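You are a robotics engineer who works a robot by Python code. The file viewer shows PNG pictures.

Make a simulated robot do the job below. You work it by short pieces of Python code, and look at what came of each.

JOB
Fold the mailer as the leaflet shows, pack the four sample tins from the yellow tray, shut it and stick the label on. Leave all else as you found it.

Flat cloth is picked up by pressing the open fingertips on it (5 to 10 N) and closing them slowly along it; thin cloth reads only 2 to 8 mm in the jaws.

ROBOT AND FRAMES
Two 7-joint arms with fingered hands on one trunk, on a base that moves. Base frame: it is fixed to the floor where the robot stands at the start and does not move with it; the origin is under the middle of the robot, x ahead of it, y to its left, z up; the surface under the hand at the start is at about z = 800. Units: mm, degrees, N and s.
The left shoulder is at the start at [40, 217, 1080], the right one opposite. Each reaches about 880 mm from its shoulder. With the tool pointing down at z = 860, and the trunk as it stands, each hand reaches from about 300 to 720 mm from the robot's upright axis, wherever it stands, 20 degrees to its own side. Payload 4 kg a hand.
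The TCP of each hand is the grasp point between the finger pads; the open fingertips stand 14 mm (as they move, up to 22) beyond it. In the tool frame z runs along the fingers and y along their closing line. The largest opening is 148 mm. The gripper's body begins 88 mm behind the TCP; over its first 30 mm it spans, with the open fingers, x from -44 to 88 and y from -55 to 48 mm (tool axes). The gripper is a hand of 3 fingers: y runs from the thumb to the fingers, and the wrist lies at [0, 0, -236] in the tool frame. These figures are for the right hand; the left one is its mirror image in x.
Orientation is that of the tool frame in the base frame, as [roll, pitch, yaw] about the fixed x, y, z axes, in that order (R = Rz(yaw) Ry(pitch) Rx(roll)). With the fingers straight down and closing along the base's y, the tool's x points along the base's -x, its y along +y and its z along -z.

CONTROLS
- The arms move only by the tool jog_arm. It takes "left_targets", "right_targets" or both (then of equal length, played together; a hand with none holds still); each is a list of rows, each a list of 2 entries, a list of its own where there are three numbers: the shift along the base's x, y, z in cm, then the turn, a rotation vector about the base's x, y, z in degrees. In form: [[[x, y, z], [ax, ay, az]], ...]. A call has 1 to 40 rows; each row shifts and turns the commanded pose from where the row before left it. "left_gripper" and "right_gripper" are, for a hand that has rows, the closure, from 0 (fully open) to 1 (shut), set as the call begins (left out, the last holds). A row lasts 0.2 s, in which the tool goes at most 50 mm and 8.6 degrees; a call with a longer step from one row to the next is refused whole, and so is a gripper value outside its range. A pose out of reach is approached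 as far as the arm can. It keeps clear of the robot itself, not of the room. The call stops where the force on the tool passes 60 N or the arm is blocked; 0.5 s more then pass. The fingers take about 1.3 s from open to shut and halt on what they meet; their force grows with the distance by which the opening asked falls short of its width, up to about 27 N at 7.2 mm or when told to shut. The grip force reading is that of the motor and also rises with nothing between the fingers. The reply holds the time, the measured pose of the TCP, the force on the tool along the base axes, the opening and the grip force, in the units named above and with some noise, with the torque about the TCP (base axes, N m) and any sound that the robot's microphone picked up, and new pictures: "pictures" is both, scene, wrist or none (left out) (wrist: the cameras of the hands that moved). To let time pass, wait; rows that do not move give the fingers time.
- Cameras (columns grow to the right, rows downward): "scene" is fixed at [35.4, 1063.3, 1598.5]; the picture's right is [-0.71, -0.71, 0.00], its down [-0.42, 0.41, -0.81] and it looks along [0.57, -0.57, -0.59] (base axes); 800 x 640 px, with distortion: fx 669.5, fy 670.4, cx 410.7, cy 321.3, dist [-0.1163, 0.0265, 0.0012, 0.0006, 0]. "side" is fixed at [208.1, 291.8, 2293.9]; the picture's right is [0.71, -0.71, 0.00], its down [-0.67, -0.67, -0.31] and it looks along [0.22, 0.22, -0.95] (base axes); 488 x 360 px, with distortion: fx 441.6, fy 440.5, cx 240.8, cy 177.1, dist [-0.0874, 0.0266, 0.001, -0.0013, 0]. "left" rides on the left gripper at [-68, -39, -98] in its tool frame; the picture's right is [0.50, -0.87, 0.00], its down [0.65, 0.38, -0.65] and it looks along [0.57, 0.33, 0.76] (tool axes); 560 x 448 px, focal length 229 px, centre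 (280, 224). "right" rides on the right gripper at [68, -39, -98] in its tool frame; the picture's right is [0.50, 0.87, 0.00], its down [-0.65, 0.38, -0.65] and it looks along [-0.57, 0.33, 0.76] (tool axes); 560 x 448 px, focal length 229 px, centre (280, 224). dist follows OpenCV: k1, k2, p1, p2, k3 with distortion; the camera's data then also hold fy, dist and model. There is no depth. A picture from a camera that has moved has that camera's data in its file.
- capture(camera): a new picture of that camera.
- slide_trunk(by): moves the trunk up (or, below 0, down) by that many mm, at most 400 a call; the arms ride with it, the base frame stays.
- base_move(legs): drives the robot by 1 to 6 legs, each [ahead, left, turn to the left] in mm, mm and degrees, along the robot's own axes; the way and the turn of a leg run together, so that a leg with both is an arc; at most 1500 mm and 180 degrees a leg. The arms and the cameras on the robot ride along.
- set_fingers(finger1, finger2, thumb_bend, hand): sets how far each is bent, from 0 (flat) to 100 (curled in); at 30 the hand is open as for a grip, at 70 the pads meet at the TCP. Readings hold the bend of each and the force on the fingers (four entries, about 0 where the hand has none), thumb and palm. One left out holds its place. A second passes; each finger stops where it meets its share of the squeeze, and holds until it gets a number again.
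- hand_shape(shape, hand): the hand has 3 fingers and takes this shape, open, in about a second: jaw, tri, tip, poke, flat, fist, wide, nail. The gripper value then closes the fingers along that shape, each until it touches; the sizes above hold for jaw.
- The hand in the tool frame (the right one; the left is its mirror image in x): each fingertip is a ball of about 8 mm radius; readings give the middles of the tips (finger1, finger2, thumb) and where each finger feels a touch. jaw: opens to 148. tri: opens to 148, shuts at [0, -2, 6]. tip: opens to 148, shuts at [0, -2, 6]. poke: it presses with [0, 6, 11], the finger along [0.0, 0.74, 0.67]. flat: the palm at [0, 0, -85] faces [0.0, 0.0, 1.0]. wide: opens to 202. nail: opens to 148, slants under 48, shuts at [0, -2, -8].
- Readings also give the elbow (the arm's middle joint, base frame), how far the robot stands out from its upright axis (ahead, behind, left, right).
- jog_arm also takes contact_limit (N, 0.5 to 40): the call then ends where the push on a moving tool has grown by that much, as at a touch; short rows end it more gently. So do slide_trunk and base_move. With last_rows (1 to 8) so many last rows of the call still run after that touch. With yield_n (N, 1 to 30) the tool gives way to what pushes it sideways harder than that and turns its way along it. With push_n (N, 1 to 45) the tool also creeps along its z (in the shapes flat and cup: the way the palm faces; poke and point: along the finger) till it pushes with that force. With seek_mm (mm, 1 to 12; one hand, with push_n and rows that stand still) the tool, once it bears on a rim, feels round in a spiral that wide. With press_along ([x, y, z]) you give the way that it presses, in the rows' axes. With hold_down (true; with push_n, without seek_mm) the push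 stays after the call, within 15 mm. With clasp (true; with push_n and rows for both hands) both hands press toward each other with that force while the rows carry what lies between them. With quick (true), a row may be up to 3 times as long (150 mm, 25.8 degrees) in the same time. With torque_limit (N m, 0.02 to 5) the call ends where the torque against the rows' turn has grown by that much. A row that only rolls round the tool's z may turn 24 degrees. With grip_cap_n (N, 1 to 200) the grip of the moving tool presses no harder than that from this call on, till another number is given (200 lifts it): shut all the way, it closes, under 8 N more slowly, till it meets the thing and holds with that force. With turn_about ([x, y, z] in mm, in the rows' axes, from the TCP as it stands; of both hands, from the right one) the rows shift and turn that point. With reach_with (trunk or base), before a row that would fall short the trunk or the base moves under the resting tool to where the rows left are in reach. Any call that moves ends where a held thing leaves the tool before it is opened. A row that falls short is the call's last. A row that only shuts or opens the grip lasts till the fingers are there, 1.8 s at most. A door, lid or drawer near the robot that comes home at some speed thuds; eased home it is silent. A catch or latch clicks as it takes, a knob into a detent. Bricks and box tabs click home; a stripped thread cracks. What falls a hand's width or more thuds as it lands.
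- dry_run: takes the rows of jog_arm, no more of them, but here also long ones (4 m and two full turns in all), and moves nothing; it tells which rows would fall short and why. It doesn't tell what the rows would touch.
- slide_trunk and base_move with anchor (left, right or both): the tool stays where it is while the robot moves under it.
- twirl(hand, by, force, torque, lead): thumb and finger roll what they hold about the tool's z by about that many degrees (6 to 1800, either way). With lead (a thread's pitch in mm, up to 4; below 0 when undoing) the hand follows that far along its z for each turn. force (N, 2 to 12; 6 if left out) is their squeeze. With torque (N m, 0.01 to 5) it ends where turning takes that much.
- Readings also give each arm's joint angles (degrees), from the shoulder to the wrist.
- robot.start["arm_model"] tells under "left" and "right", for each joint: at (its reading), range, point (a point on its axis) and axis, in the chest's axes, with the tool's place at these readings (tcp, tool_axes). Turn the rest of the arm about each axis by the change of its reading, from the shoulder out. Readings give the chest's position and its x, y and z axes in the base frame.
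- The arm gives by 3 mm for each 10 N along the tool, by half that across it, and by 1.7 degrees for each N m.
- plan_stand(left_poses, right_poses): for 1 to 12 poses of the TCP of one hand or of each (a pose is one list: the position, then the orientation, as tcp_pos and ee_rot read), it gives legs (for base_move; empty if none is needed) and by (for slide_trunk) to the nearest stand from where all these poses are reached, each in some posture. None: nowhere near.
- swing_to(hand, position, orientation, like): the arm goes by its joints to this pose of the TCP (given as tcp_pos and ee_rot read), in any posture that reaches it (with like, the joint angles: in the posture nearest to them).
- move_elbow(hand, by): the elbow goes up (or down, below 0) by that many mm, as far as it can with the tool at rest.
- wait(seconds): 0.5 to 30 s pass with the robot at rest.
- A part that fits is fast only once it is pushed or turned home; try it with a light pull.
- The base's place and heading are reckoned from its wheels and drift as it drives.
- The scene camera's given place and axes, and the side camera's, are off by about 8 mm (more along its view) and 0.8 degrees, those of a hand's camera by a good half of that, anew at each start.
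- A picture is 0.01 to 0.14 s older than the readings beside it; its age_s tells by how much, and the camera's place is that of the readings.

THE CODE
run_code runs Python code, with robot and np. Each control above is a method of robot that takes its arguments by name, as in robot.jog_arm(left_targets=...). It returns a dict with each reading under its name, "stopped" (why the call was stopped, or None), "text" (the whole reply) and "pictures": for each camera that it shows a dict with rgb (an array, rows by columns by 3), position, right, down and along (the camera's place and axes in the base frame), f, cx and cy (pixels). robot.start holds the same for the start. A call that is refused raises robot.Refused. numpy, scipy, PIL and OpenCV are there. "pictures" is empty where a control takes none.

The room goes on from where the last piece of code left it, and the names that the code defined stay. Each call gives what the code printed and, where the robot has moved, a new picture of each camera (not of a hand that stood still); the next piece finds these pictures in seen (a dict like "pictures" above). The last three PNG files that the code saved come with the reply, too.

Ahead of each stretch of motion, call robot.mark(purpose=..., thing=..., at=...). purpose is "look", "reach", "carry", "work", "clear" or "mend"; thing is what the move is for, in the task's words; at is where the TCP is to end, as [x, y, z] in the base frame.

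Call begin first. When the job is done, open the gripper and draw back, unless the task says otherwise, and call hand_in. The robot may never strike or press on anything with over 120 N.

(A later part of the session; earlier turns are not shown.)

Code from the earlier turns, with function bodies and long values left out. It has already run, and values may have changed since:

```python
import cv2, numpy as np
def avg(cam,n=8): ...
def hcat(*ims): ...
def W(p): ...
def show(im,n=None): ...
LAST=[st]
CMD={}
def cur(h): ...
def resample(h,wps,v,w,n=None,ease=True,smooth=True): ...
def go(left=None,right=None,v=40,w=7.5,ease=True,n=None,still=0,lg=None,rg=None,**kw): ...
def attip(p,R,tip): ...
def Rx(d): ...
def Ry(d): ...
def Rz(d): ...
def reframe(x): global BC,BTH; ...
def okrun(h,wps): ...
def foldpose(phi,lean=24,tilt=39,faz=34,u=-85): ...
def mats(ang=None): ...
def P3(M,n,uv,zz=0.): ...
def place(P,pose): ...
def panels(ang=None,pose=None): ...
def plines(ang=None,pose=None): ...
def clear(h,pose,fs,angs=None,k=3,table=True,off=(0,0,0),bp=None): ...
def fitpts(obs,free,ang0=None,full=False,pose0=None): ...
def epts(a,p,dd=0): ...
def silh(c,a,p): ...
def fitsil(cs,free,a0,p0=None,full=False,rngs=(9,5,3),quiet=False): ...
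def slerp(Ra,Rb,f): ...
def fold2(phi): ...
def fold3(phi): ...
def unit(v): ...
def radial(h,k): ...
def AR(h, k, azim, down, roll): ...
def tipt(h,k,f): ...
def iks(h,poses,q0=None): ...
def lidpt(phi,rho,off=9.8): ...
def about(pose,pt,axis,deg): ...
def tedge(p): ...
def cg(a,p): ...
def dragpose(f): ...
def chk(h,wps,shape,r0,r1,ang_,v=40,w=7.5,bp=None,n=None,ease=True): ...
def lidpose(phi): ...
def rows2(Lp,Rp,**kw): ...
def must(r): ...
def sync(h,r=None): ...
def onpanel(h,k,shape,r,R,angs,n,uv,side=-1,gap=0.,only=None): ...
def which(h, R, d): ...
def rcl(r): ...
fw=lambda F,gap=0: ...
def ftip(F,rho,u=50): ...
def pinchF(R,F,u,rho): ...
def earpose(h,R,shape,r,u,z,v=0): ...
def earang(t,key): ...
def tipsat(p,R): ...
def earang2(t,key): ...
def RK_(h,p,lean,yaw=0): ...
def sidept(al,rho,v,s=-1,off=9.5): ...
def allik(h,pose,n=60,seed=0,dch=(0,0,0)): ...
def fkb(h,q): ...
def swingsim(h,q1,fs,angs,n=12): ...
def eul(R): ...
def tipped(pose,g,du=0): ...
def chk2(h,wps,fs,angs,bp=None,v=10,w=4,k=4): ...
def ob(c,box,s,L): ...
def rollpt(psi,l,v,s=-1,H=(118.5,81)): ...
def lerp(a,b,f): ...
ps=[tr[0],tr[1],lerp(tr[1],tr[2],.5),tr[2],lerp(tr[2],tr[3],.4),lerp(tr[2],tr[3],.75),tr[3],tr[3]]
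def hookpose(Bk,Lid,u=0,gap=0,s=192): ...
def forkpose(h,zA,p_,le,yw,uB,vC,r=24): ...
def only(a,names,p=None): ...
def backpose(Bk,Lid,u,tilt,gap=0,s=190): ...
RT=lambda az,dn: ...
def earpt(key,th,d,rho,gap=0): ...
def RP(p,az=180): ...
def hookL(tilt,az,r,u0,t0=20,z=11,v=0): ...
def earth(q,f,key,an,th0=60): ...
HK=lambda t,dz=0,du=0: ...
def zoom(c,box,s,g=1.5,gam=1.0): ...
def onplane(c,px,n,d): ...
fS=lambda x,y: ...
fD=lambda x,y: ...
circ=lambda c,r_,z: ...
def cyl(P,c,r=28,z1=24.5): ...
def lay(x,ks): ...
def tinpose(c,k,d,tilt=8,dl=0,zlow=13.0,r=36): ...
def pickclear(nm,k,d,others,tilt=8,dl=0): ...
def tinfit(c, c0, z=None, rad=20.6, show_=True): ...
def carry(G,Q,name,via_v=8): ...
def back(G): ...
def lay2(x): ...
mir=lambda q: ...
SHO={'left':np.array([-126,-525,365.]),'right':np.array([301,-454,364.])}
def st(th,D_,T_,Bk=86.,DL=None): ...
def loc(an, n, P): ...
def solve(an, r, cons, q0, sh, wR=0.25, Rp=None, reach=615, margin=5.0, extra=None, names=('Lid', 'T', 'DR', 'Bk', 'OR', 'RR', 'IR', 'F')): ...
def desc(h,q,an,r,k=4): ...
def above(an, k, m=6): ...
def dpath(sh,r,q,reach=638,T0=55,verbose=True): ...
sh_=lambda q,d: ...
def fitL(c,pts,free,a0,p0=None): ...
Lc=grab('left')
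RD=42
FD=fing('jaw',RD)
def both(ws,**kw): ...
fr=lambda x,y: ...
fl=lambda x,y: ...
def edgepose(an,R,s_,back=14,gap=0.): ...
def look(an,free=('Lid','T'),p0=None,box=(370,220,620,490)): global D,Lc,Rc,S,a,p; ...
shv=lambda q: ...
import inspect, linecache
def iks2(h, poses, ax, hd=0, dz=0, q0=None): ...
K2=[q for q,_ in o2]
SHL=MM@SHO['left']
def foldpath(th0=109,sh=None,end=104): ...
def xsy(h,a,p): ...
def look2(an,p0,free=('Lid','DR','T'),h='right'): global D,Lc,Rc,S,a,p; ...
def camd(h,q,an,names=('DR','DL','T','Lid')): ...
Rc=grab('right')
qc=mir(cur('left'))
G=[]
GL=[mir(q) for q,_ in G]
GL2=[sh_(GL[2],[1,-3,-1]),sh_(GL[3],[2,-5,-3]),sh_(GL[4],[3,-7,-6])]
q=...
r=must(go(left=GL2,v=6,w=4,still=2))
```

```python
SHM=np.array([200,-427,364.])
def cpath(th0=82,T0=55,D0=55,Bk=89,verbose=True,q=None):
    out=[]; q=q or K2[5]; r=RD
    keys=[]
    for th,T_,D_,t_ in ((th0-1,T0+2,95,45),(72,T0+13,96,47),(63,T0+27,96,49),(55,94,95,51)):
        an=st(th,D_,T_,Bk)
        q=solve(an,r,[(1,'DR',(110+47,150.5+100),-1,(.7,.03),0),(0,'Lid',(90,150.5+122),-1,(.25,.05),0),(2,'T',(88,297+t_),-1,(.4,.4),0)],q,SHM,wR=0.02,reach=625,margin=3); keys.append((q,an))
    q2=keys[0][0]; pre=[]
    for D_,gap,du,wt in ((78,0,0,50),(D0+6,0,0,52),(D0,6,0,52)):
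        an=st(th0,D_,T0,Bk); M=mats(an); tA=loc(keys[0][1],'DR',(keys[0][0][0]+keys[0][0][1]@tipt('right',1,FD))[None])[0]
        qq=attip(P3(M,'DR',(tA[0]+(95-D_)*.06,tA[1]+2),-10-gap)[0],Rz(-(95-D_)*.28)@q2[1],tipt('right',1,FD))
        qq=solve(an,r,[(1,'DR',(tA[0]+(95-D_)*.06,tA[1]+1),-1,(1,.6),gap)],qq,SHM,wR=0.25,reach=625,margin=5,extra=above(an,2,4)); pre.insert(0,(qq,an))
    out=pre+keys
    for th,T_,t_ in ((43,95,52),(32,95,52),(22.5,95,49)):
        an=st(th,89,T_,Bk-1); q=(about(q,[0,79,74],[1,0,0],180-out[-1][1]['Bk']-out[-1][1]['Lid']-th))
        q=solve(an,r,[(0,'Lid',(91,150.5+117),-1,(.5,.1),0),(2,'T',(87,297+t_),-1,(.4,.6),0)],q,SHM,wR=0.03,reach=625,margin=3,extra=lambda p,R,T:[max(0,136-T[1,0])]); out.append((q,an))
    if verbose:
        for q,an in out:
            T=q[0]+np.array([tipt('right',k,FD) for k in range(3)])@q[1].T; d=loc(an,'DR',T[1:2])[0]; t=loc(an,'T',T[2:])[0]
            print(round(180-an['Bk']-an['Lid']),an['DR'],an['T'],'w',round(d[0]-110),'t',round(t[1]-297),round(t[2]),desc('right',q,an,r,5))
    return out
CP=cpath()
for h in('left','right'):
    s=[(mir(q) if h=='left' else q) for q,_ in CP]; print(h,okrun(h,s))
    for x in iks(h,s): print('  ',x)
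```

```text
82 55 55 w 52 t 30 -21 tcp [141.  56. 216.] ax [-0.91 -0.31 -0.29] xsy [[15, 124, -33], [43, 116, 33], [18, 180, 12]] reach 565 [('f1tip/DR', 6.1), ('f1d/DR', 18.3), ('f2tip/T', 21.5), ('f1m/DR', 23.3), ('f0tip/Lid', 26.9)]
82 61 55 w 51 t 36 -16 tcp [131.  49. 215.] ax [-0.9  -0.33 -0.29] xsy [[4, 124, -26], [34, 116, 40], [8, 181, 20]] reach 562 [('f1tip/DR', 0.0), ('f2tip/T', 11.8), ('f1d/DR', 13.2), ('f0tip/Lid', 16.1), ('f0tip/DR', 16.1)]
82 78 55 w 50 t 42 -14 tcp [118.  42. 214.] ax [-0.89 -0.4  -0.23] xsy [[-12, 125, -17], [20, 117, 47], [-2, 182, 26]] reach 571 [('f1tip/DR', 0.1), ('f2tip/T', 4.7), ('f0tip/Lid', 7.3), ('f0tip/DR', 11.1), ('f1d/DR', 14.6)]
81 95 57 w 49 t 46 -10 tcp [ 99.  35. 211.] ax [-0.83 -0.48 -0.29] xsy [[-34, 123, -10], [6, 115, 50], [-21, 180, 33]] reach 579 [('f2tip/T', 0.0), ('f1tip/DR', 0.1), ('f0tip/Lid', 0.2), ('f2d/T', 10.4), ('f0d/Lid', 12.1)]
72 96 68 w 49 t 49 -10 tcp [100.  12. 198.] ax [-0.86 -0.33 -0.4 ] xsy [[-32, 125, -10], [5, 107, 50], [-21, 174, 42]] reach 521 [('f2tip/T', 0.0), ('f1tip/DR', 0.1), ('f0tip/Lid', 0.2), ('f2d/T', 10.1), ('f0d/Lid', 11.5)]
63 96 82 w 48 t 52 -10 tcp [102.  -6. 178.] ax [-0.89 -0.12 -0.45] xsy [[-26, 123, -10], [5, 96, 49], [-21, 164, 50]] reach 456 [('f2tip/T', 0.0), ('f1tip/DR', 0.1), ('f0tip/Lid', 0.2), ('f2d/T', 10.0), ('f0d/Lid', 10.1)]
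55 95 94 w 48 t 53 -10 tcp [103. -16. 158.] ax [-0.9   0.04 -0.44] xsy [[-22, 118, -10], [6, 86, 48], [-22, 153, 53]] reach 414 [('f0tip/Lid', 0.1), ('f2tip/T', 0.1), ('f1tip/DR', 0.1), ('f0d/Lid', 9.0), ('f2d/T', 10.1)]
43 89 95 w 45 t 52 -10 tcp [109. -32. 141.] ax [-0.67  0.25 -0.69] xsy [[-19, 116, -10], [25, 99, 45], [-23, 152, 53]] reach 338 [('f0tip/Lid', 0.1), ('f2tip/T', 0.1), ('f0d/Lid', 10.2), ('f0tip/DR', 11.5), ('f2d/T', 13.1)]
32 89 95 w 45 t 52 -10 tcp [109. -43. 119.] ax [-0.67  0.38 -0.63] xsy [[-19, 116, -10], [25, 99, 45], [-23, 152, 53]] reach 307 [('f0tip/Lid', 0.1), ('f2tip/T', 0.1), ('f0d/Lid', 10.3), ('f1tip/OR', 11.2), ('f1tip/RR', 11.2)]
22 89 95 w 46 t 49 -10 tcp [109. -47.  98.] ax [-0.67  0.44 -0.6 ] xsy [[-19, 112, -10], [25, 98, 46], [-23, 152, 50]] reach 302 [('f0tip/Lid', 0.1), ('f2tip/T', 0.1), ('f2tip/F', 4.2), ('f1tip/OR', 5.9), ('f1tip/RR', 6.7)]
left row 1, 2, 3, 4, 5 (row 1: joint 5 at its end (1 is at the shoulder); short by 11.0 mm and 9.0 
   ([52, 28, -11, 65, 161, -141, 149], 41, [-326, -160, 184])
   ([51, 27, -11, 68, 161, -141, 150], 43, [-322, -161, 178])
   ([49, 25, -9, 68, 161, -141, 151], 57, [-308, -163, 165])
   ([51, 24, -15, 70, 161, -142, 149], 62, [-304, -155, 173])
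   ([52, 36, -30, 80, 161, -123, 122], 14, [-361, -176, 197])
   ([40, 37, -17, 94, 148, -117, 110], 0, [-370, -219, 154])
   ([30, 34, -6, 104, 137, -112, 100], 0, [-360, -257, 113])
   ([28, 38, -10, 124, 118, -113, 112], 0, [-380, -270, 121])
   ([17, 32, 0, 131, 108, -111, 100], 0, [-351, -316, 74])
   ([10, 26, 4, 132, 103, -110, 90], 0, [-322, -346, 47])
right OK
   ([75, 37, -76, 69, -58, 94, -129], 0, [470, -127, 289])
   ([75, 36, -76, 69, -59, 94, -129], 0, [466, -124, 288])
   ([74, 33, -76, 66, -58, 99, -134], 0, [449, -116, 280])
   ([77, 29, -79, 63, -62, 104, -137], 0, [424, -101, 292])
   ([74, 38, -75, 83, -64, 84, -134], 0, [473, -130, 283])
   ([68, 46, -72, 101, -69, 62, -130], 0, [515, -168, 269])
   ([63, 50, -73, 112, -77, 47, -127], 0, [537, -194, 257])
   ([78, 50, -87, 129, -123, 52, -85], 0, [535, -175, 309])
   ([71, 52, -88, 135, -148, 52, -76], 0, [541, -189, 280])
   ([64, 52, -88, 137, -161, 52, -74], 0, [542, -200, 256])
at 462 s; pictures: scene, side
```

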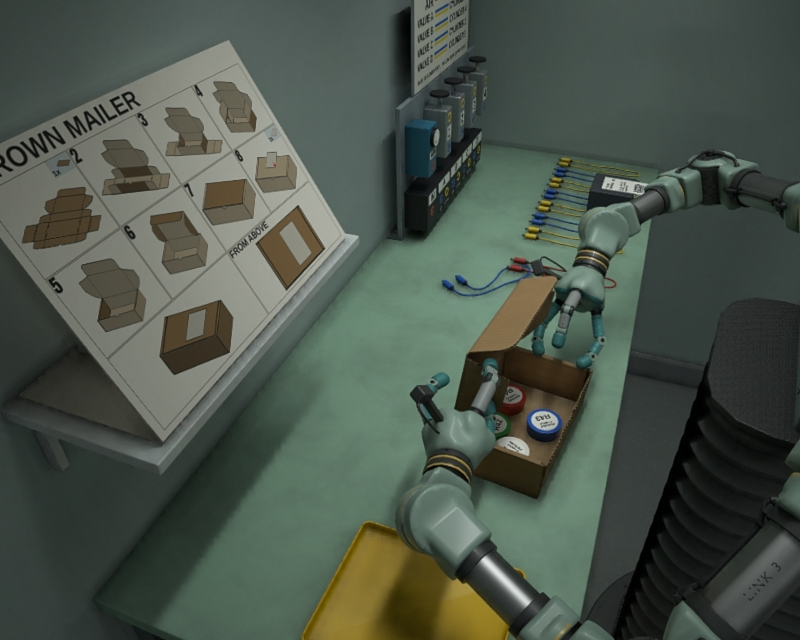

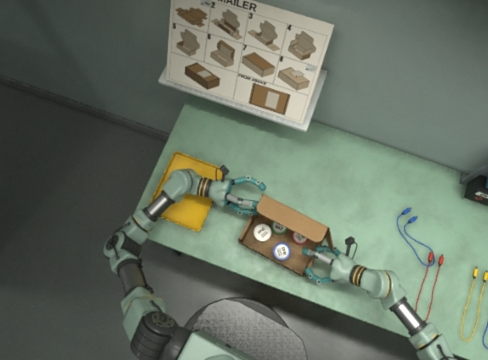

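```python
def cpath(th0=82,T0=55,D0=55,Bk=89,verbose=True,q=None,ymin=-0.10,Tf=94):
    out=[]; q=q or K2[5]; r=RD; keys=[]
    yw=lambda p,R,T:[150*max(0,ymin-R[1,2])]
    for th,T_,D_,t_,cg in ((th0-1,T0+2,95,46,7),(72,T0+13,96,48,4),(63,T0+27,96,50,0.5),(55,Tf,95,51,0)):
        an=st(th,D_,T_,Bk)
        q=solve(an,r,[(1,'DR',(110+48,150.5+100),-1,(.6,.02),0),(0,'Lid',(92,150.5+122),-1,(.15,.03),cg),(2,'T',(89,297+t_),-1,(.4,.4),0)],q,SHM,wR=0.02,reach=625,margin=3,extra=yw); keys.append((q,an))
    q2=keys[0][0]; pre=[]; tA=loc(keys[0][1],'DR',(q2[0]+q2[1]@tipt('right',1,FD))[None])[0]
    for D_,gap in ((78,0),(D0+6,0),(D0,6)):
        an=st(th0,D_,T0,Bk); M=mats(an); uv=(tA[0]+(95-D_)*.04,tA[1]-1)
        qq=attip(P3(M,'DR',uv,-10-gap)[0],Rz(-(95-D_)*.12)@q2[1],tipt('right',1,FD))
        qq=solve(an,r,[(1,'DR',uv,-1,(1,.6),gap)],qq,SHM,wR=0.25,reach=625,margin=5,extra=lambda p,R,T:(above(an,2,4)(p,R,T) if T[2,0]<120 else [0])+yw(p,R,T)); pre.insert(0,(qq,an))
    out=pre+keys
    for th,T_,t_ in ((43,Tf+1,52),(32,Tf+1,52),(22.5,Tf+1,49)):
        an=st(th,89,T_,Bk-1); q=(about(q,[0,79,74],[1,0,0],180-out[-1][1]['Bk']-out[-1][1]['Lid']-th))
        q=solve(an,r,[(0,'Lid',(91,150.5+117),-1,(.5,.1),0),(2,'T',(87,297+t_),-1,(.4,.6),0)],q,SHM,wR=0.03,reach=625,margin=3,extra=lambda p,R,T:[max(0,136-T[1,0])]); out.append((q,an))
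    if verbose:
        for q,an in out:
            T=q[0]+np.array([tipt('right',k,FD) for k in range(3)])@q[1].T; d=loc(an,'DR',T[1:2])[0]; t=loc(an,'T',T[2:])[0]
            print(round(180-an['Bk']-an['Lid']),an['DR'],an['T'],'w',round(d[0]-110),'t',round(t[1]-297),round(t[2]),desc('right',q,an,r,4))
    return out
CP=cpath()
for h in('left',):
    s=[(mir(q) if h=='left' else q) for q,_ in CP]; print(h,okrun(h,s))
    for x in iks(h,s): print('  ',x)
```

```text
82 55 55 w 52 t 33 -18 tcp [146.  53. 218.] ax [-0.93 -0.02 -0.37] xsy [[31, 132, -36], [43, 115, 34], [17, 180, 16]] reach 496 [('f1tip/DR', 6.1), ('f1d/DR', 15.9), ('f2tip/T', 19.1), ('f1m/DR', 20.2)]
82 61 55 w 52 t 39 -14 tcp [137.  46. 217.] ax [-0.93 -0.03 -0.37] xsy [[21, 132, -29], [34, 115, 41], [7, 180, 24]] reach 490 [('f1tip/DR', 0.1), ('f2tip/T', 9.5), ('f1d/DR', 11.1), ('f1m/DR', 15.8)]
82 78 55 w 51 t 43 -14 tcp [126.  41. 216.] ax [-0.96 -0.06 -0.29] xsy [[9, 130, -22], [20, 116, 48], [-1, 182, 27]] reach 492 [('f1tip/DR', 0.1), ('f2tip/T', 4.7), ('f1d/DR', 13.4), ('f0tip/Lid', 14.2)]
81 95 57 w 51 t 48 -10 tcp [107.  33. 215.] ax [-0.93 -0.1  -0.37] xsy [[-12, 132, -17], [6, 116, 51], [-21, 181, 35]] reach 489 [('f2tip/T', 0.0), ('f1tip/DR', 0.1), ('f0tip/Lid', 7.2), ('f2d/T', 8.7)]
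72 96 68 w 50 t 50 -10 tcp [104.  10. 200.] ax [-0.92 -0.1  -0.38] xsy [[-19, 130, -14], [5, 108, 51], [-21, 175, 43]] reach 467 [('f2tip/T', 0.0), ('f1tip/DR', 0.1), ('f0tip/Lid', 4.2), ('f2d/T', 9.4)]
63 96 82 w 49 t 51 -10 tcp [102.  -6. 178.] ax [-0.9  -0.1  -0.43] xsy [[-25, 123, -11], [5, 96, 50], [-21, 164, 49]] reach 452 [('f2tip/T', 0.0), ('f1tip/DR', 0.1), ('f0tip/Lid', 0.6), ('f2d/T', 9.8)]
55 95 94 w 49 t 52 -10 tcp [104. -16. 157.] ax [-0.9   0.02 -0.43] xsy [[-22, 117, -10], [6, 86, 49], [-21, 153, 53]] reach 420 [('f0tip/Lid', 0.1), ('f2tip/T', 0.1), ('f1tip/DR', 0.1), ('f0d/Lid', 9.1)]
43 89 95 w 45 t 52 -10 tcp [109. -32. 141.] ax [-0.67  0.25 -0.69] xsy [[-19, 116, -10], [25, 99, 45], [-23, 152, 53]] reach 338 [('f0tip/Lid', 0.1), ('f2tip/T', 0.1), ('f0d/Lid', 10.2), ('f0tip/DR', 11.5)]
32 89 95 w 45 t 52 -10 tcp [109. -43. 119.] ax [-0.67  0.38 -0.63] xsy [[-19, 116, -10], [25, 99, 45], [-23, 152, 53]] reach 307 [('f0tip/Lid', 0.1), ('f2tip/T', 0.1), ('f0d/Lid', 10.3), ('f1tip/OR', 11.2)]
22 89 95 w 46 t 49 -10 tcp [109. -47.  98.] ax [-0.67  0.44 -0.6 ] xsy [[-19, 112, -10], [25, 98, 46], [-23, 152, 50]] reach 302 [('f0tip/Lid', 0.1), ('f2tip/T', 0.1), ('f2tip/F', 4.2), ('f1tip/OR', 5.9)]
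left OK
   ([57, 49, -43, 79, 159, -97, 117], 0, [-422, -208, 243])
   ([56, 49, -43, 82, 158, -96, 117], 0, [-422, -210, 240])
   ([53, 48, -41, 82, 161, -95, 118], 0, [-417, -212, 226])
   ([56, 46, -43, 84, 158, -96, 119], 0, [-410, -200, 233])
   ([50, 47, -38, 91, 154, -96, 106], 0, [-415, -218, 214])
   ([45, 47, -34, 95, 149, -97, 95], 0, [-415, -230, 198])
   ([35, 48, -27, 103, 139, -89, 84], 0, [-422, -264, 172])
   ([37, 54, -30, 124, 111, -84, 102], 0, [-446, -278, 196])
   ([23, 54, -23, 131, 97, -76, 93], 0, [-447, -321, 167])
   ([15, 52, -19, 132, 89, -70, 86], 0, [-441, -349, 146])
at 462 s; pictures: scene, side
```

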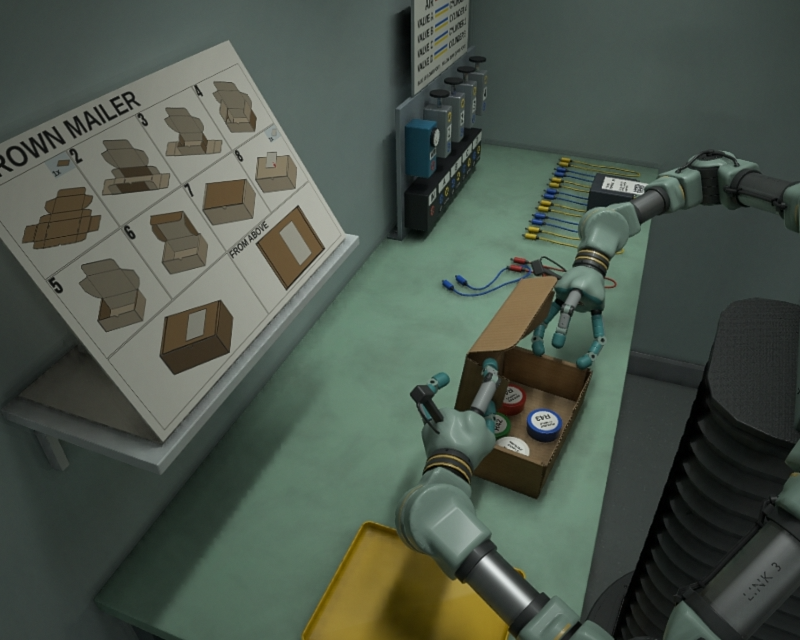

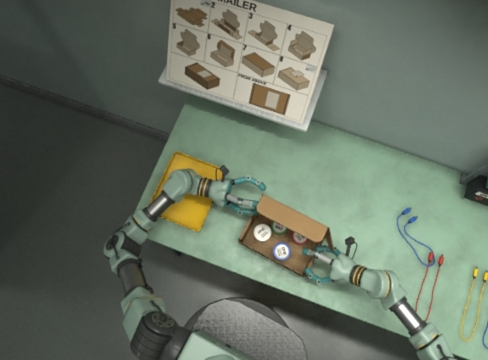

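```python
A=st(82,55,55,89,DL=57); OFF=np.array([-1.4,-1.2,0])
reframe([OFF[0],OFF[1],0]); r=LAST[0]
for h in SHO: SHO[h]=fkb(h,r[h+'_joint angles'])[2][1]
PG=sh_(CP[0][0],[4,3,-2])
c0=cur('left'); wl1=[(c0[0]+[-20,2,0],c0[1]),(c0[0]+[-42,12,3],slerp(c0[1],mir(PG)[1],.3))]; wl2=[(mir(PG)[0]+[-10,2,-12],slerp(c0[1],mir(PG)[1],.8)),mir(PG)]
print(desc('left',wl1[-1],A,RD,3)); 
sync('right'); c1=cur('right'); print(c1[0])
wr=[(c1[0]+[4,-3,16],c1[1]),(c1[0]+[50,-16,26],c1[1]),(np.array([196,-18,160.]),slerp(c1[1],PG[1],.35)),(np.array([186,42,205.]),slerp(c1[1],PG[1],.85)),sh_(PG,[10,3,-1]),PG]
chk2('right',wr,[FD]*3,A,k=8); print(min(camd('right',q,A) for q in resample('right',wr,10,4,ease=False)),okrun('right',wr),okrun('left',wl1+wl2))
print(sorted((clear('left',q,[FD]*3,A,k=1)[0][::-1],i) for i,q in enumerate(resample('left',wl1+wl2,5,4,ease=False)) if q[0][0]<-155)[:4])
```

```text
tcp [-158.   51.  179.] ax [ 0.98  0.16 -0.12] xsy [[48, 97, -30], [42, 74, 38], [34, 144, 24]] reach 526 [('f1tip/DL', 4.7), ('f1d/DL', 12.9), ('f2tip/DL', 13.4)]
[109.01 -26.56 101.52]
right 24 tightest [(4.8, 0, 'f1tip/RR'), (4.9, 1, 'f0m/DR'), (9.7, 2, 'f0m/DR'), (10.9, 23, 'f1tip/DR'), (15.2, 3, 'f0m/DR'), (20.2, 22, 'f1tip/DR'), (20.9, 4, 'f0tip/DR'), (23.5, 21, 'f1tip/DR')]
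(30.0, 'DR') OK OK
[((3.4, 'f1tip/DL'), 8), ((6.6, 'f1tip/DL'), 9), ((9.1, 'f1tip/DL'), 10), ((11.6, 'f1tip/DL'), 11)]
at 462 s; pictures: scene, side
```

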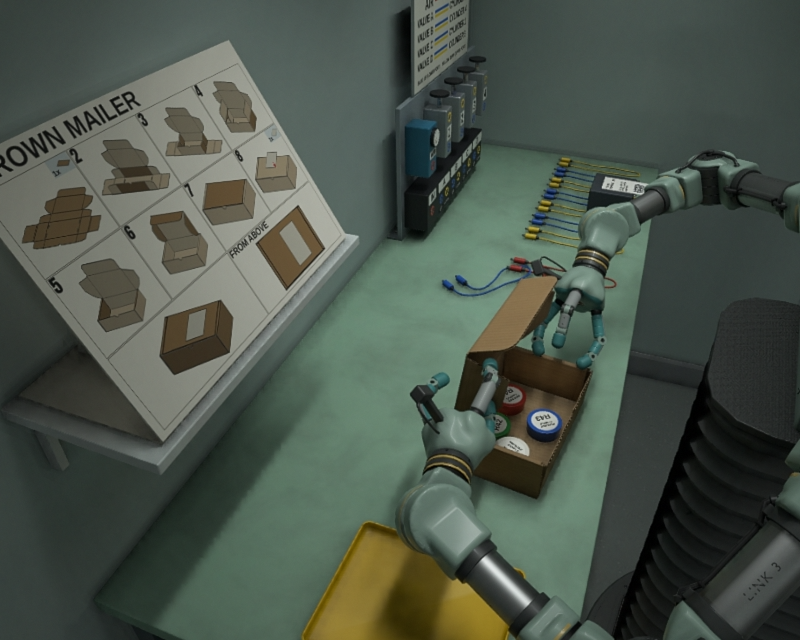

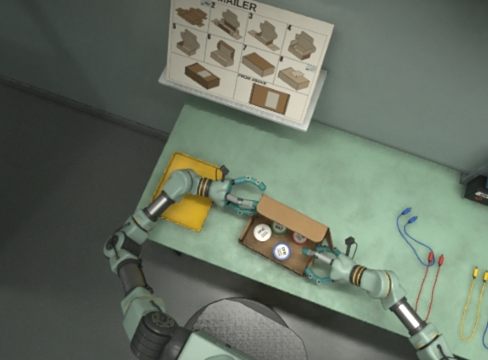

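```python
robot.mark(purpose='reach',thing='lid, left corner (dust flap, tuck flap)',at=W(mir(PG)[0]).round().tolist())
r=must(go(left=wl1+[(wl1[-1][0]+[-6,6,14],slerp(c0[1],mir(PG)[1],.55))],v=12,w=5,still=1))
look2(st(84,55,55,89,DL=57),[0,0,0,0,0,0],free=('Lid','DL','T','DR'),h='left')
```

```text
t 464.0 stopped None []
  left tcp [-165.1   58.9  191.7] F [ 0.72  0.29 -0.4 ]  w 68.4 wide ff [0.1, 0.1, 0.1, 0.1, 0.0, 0.1] 
     tips [[-163.2, 101.3, 188.1], [-164.0, 34.8, 155.7], [-149.1, 42.1, 227.3]] q [43, 49, -30, 81, 158, -91, 108] el [-426. -240.  194.] touch None
n [160, 222, 176] med 0.56 pose [-3.8 -1.1  3.8  1.   0.3  0.1] {'F': 83.0, 'Bk': 89.0, 'DR': 52.2, 'Lid': 6.1, 'DL': 56.7, 'FL': 90.0, 'BL': 90.0, 'OL': 90.0, 'RL': 90.0, 'IL': 90.0, 'BRr': 90.0, 'FR': 90.0, 'OR': 90.0, 'RR': 90.0, 'IR': 90.0, 'T': 57.9}
left xsy [[49.3, 103.4, -37.4], [50.1, 78.3, 31.8], [35.6, 148.5, 17.1]] A on flap w,s,n 54.1 78.3 -24.4
theta 84.9
at 464 s; pictures: scene, left, side, a1.png, a2.png
```

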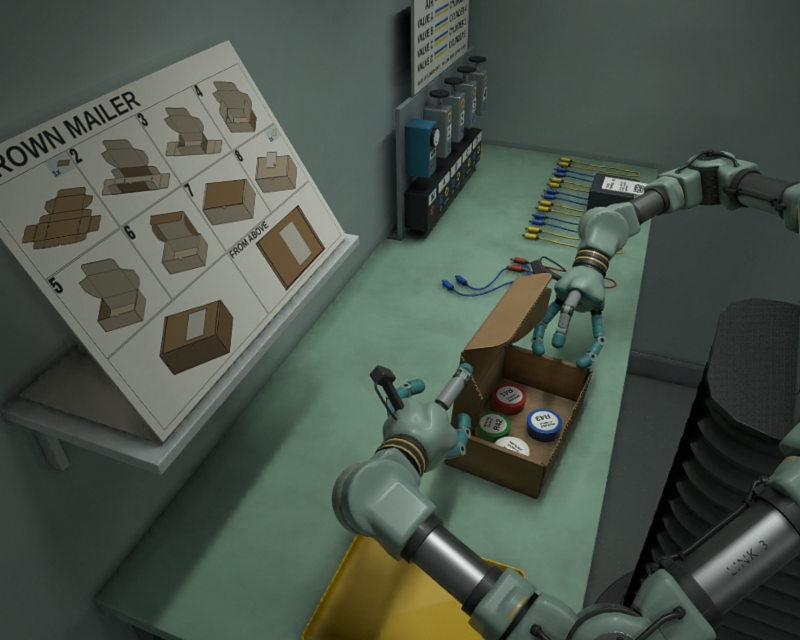

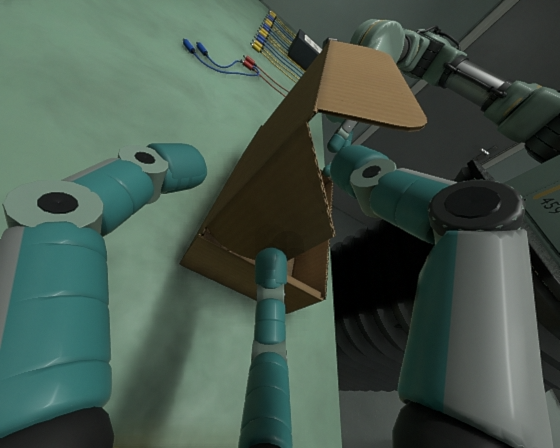

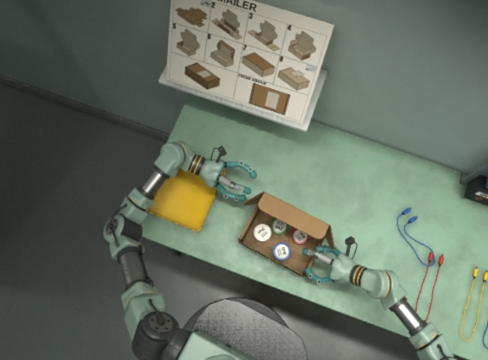

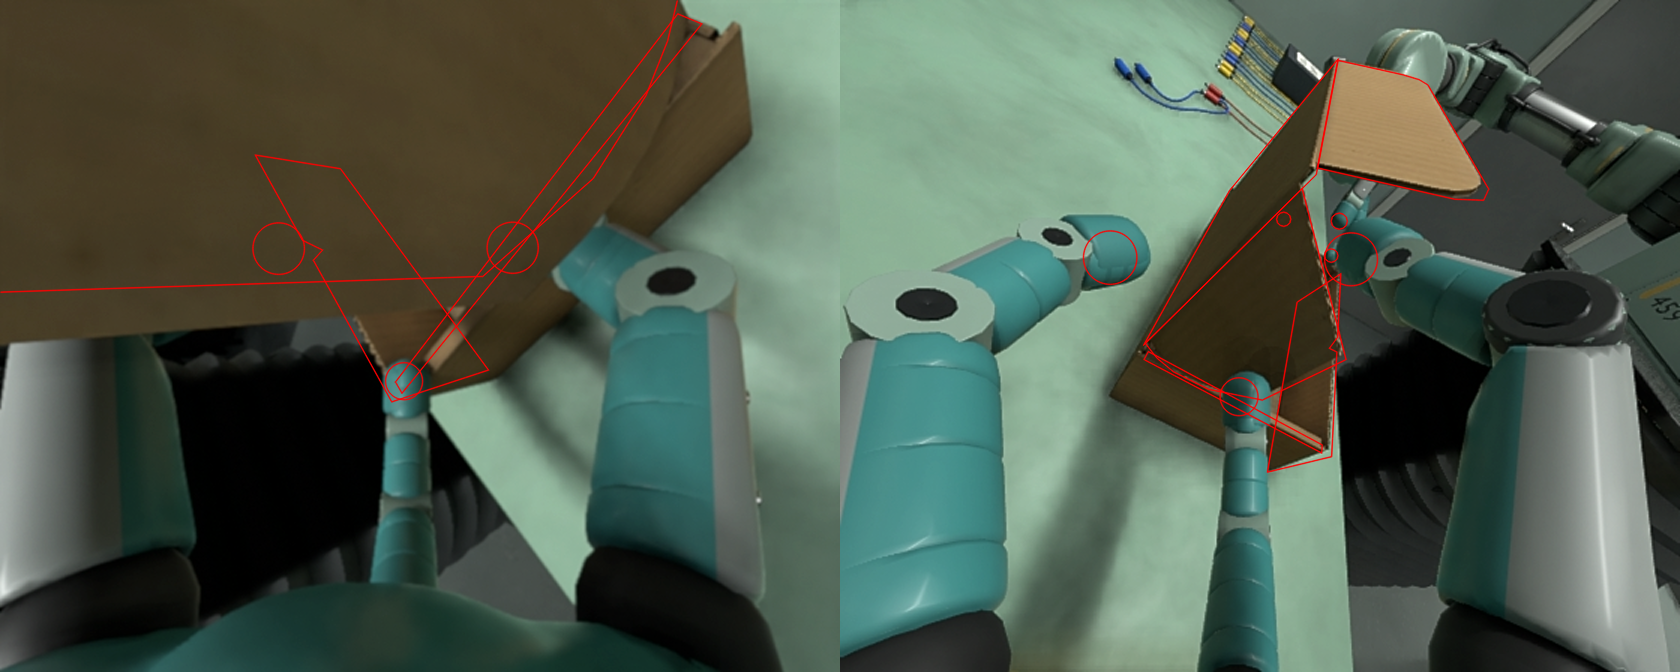

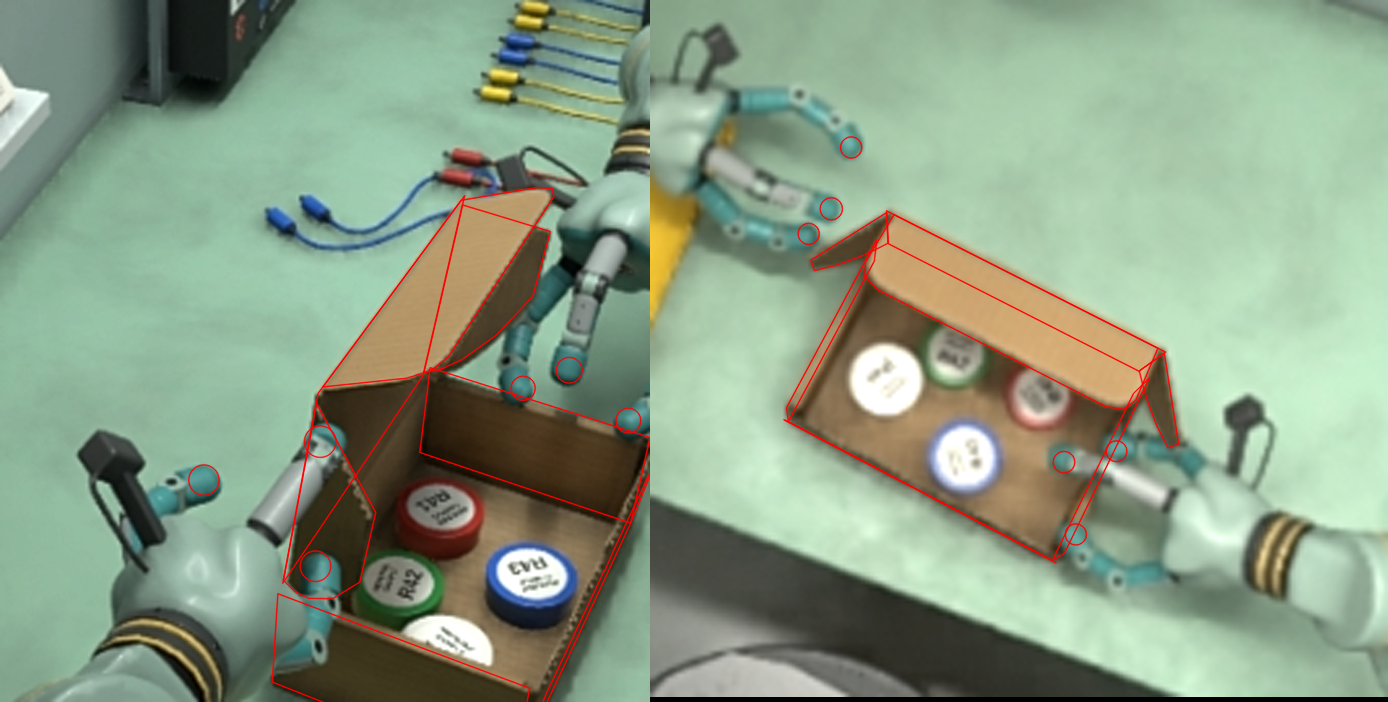

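```python
A=st(84,52,56,89,DL=56); CP=cpath(84,56,54,89,verbose=False); PG=sh_(CP[0][0],[3,2,-2]); print(desc('right',PG,A,RD,3))
CMD['right']=(CMD['right'][0]+[0,0,-5],CMD['right'][1]); c1=cur('right'); print(c1[0])
wr=[(np.array([c1[0][0]+3,c1[0][1]-2,114.]),c1[1]),(np.array([c1[0][0]+50,c1[0][1]-16,124.]),c1[1]),(np.array([196,-18,160.]),slerp(c1[1],PG[1],.35)),(np.array([186,44,205.]),slerp(c1[1],PG[1],.85)),sh_(PG,[12,3,-1])]
robot.mark(purpose='reach',thing='lid, right corner (dust flap, tuck flap)',at=W(PG[0]).round().tolist())
r=must(go(left=[sh_(mir(PG),[-10,3,-2])],right=wr,v=28,w=7,still=1)); print(cur('right')[0],cur('left')[0])
sync('right')
r=must(both([PG],v=8,w=4,still=2))
look2(A,[0,0,0,0,0,0],free=('Lid','DL','T','DR'),h='both')
```

```text
tcp [150.  61. 217.] ax [-0.93 -0.02 -0.36] xsy [[35, 130, -38], [47, 112, 31], [20, 177, 14]] reach 505 [('f1tip/DR', 7.7), ('f1d/DR', 16.9), ('f1m/DR', 21.1)]
[109.01 -26.56  96.52]
t 467.3 stopped None []
  left tcp [-160.5   64.7  213.6] F [-0.09 -0.29 -0.6 ]  w 68.4 wide ff [0.0, 0.1, 0.0, 0.0, 0.1, 0.1] 
     tips [[-155.4, 106.4, 206.3], [-167.7, 38.3, 180.0], [-140.4, 48.7, 247.5]] q [56, 48, -39, 77, 160, -102, 120] el [-417. -202.  236.] touch None
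  right tcp [165.5  63.1 214.6] F [-0.07  0.44  0.5 ]  w 68.7 jaw ff [0.1, 0.0, 0.1, 0.1, 0.0, 0.0] 
     tips [[161.4, 105.5, 206.6], [173.0, 38.0, 182.1], [146.6, 47.1, 249.1]] q [73, 50, -74, 89, -57, 67, -112] el [ 535. -174.  295.] touch None
[162.31  63.73 215.56] [-160.31   63.73  214.56]
t 468.5 stopped None []
  left tcp [-150.8   58.5  215.9] F [ 0.22 -0.13  0.42] mean w 68.4 wide ff [0.0, 0.0, 0.0, 0.0, 0.1, 0.0] 
     tips [[-145.8, 100.2, 208.6], [-158.0, 32.1, 182.3], [-130.7, 42.5, 249.8]] q [56, 48, -39, 80, 158, -100, 120] el [-418. -207.  234.] touch None
  right tcp [151.3  61.1 216.1] F [ 0.04 -0.04  0.43] mean w 68.7 jaw ff [0.0, 0.1, 0.0, 0.0, 0.1, 0.1] 
     tips [[147.3, 103.6, 208.5], [159.0, 36.3, 183.4], [132.3, 44.8, 250.3]] q [74, 49, -74, 91, -58, 65, -109] el [ 528. -172.  293.] touch None
n [200, 233, 129, 134] med 0.48 pose [ 1.4 -0.  -1.   0.8 -0.7  0. ] {'F': 83.0, 'Bk': 89.0, 'DR': 54.8, 'Lid': 5.9, 'DL': 52.9, 'FL': 90.0, 'BL': 90.0, 'OL': 90.0, 'RL': 90.0, 'IL': 90.0, 'BRr': 90.0, 'FR': 90.0, 'OR': 90.0, 'RR': 90.0, 'IR': 90.0, 'T': 55.1}
left xsy [[33.9, 131.7, -36.7], [46.5, 112.5, 33.3], [18.5, 178.0, 16.2]] A on flap w,s,n 54.6 112.5 -17.0
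right xsy [[37.6, 127.9, -39.8], [48.9, 109.6, 29.4], [23.2, 175.3, 14.3]] A on flap w,s,n 52.2 109.6 -23.1
theta 85.1
at 469 s; pictures: scene, right, left, side, a1.png, a2.png
```

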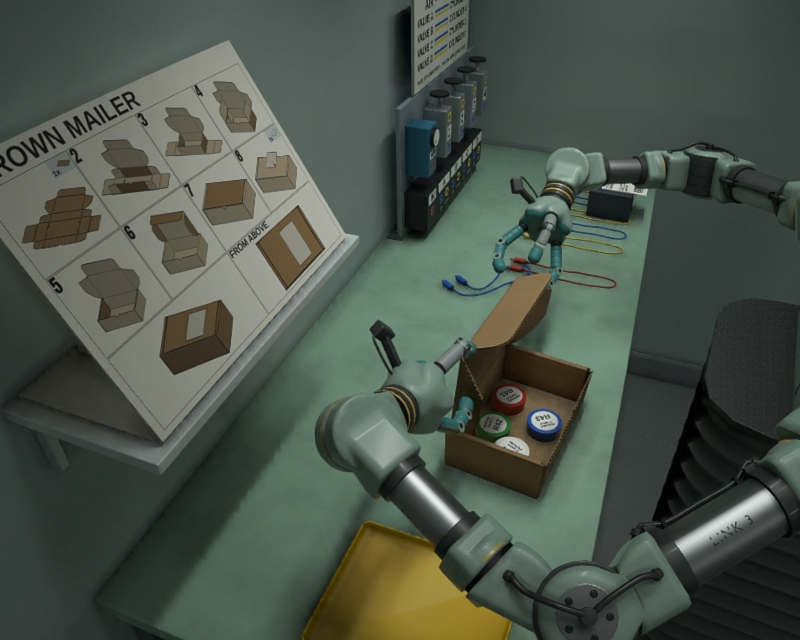

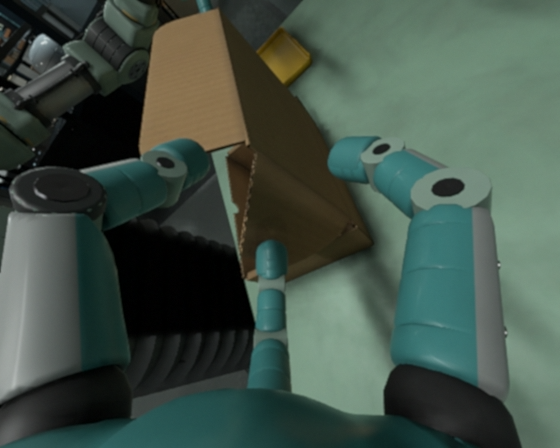

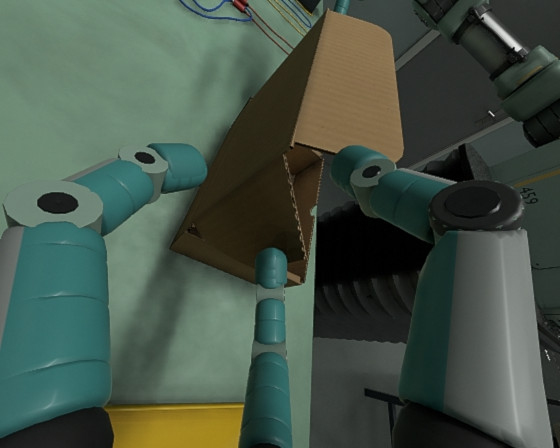

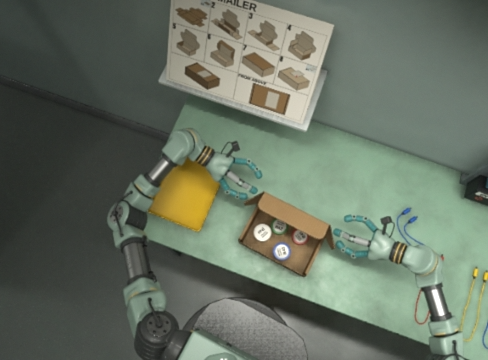

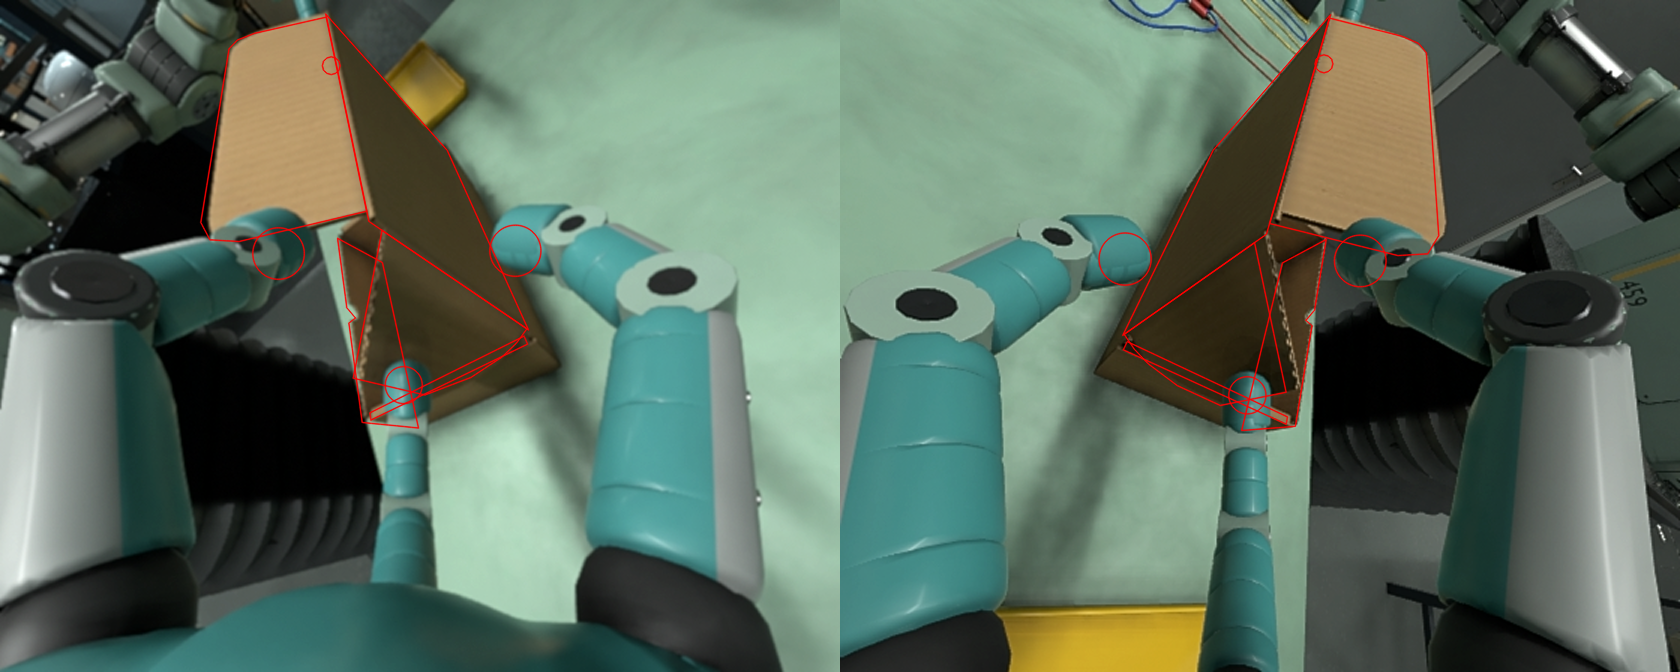

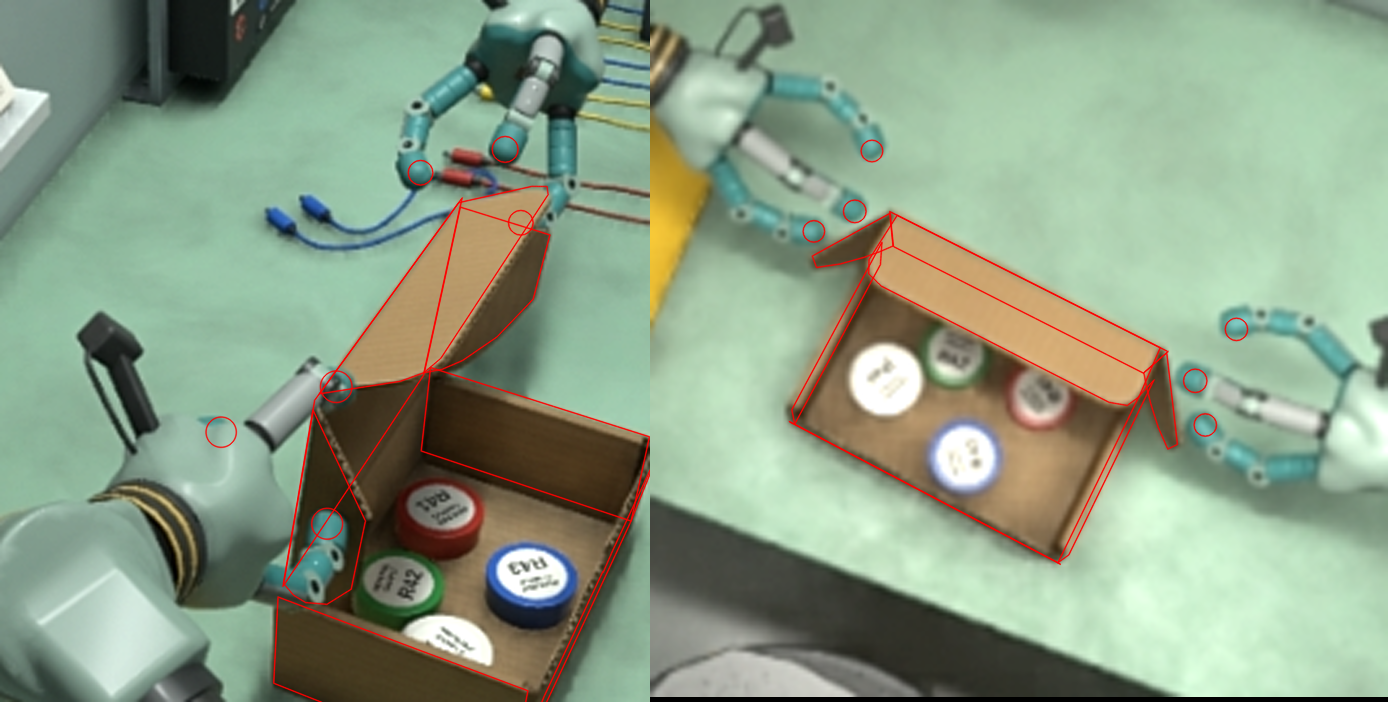

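```python
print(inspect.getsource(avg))
CT={'left':(np.array([-68,-39,-98.]),np.array([[0.50,-0.87,0.00],[0.65,0.38,-0.65],[0.57,0.33,0.76]])),'right':(np.array([68,-39,-98.]),np.array([[0.50,0.87,0.00],[-0.65,0.38,-0.65],[-0.57,0.33,0.76]]))}
r=robot.capture('left'); print([k for k in r.keys()][:12])
ps=[]
for i in range(6):
    r=robot.capture('left'); c=r['pictures']['left']; ps.append(c['position'])
print(np.round(ps,1))
show(hcat(zoom(Rc,(130,0,400,300),3,1.3),zoom(Lc,(160,0,430,300),3,1.3)),'a1.png')
```

```text
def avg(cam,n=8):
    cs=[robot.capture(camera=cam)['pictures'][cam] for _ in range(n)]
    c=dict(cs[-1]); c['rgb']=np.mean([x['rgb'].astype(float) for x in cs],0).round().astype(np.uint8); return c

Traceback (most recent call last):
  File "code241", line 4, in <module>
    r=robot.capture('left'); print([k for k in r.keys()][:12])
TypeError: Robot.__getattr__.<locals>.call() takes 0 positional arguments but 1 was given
at 469 s; pictures: none, as the robot has not moved
```

```python
r=robot.capture(camera='left'); print([k for k in r.keys()][:12])
ps=[]
for i in range(6):
    r=robot.capture(camera='left'); c=r['pictures']['left']; ps.append(c['position'])
print(np.round(ps,1))
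show(hcat(zoom(Rc,(130,0,400,300),3,1.3),zoom(Lc,(160,0,430,300),3,1.3)),'a1.png')
```

```text
['stopped', 'text', 'taken', 'pictures']
[[ 502.9  630.5 1110.9]
 [ 502.9  630.5 1110.9]
 [ 502.9  630.5 1110.9]
 [ 502.9  630.5 1110.9]
 [ 502.9  630.5 1110.9]
 [ 502.9  630.5 1110.9]]
at 469 s; pictures: a1.png
```

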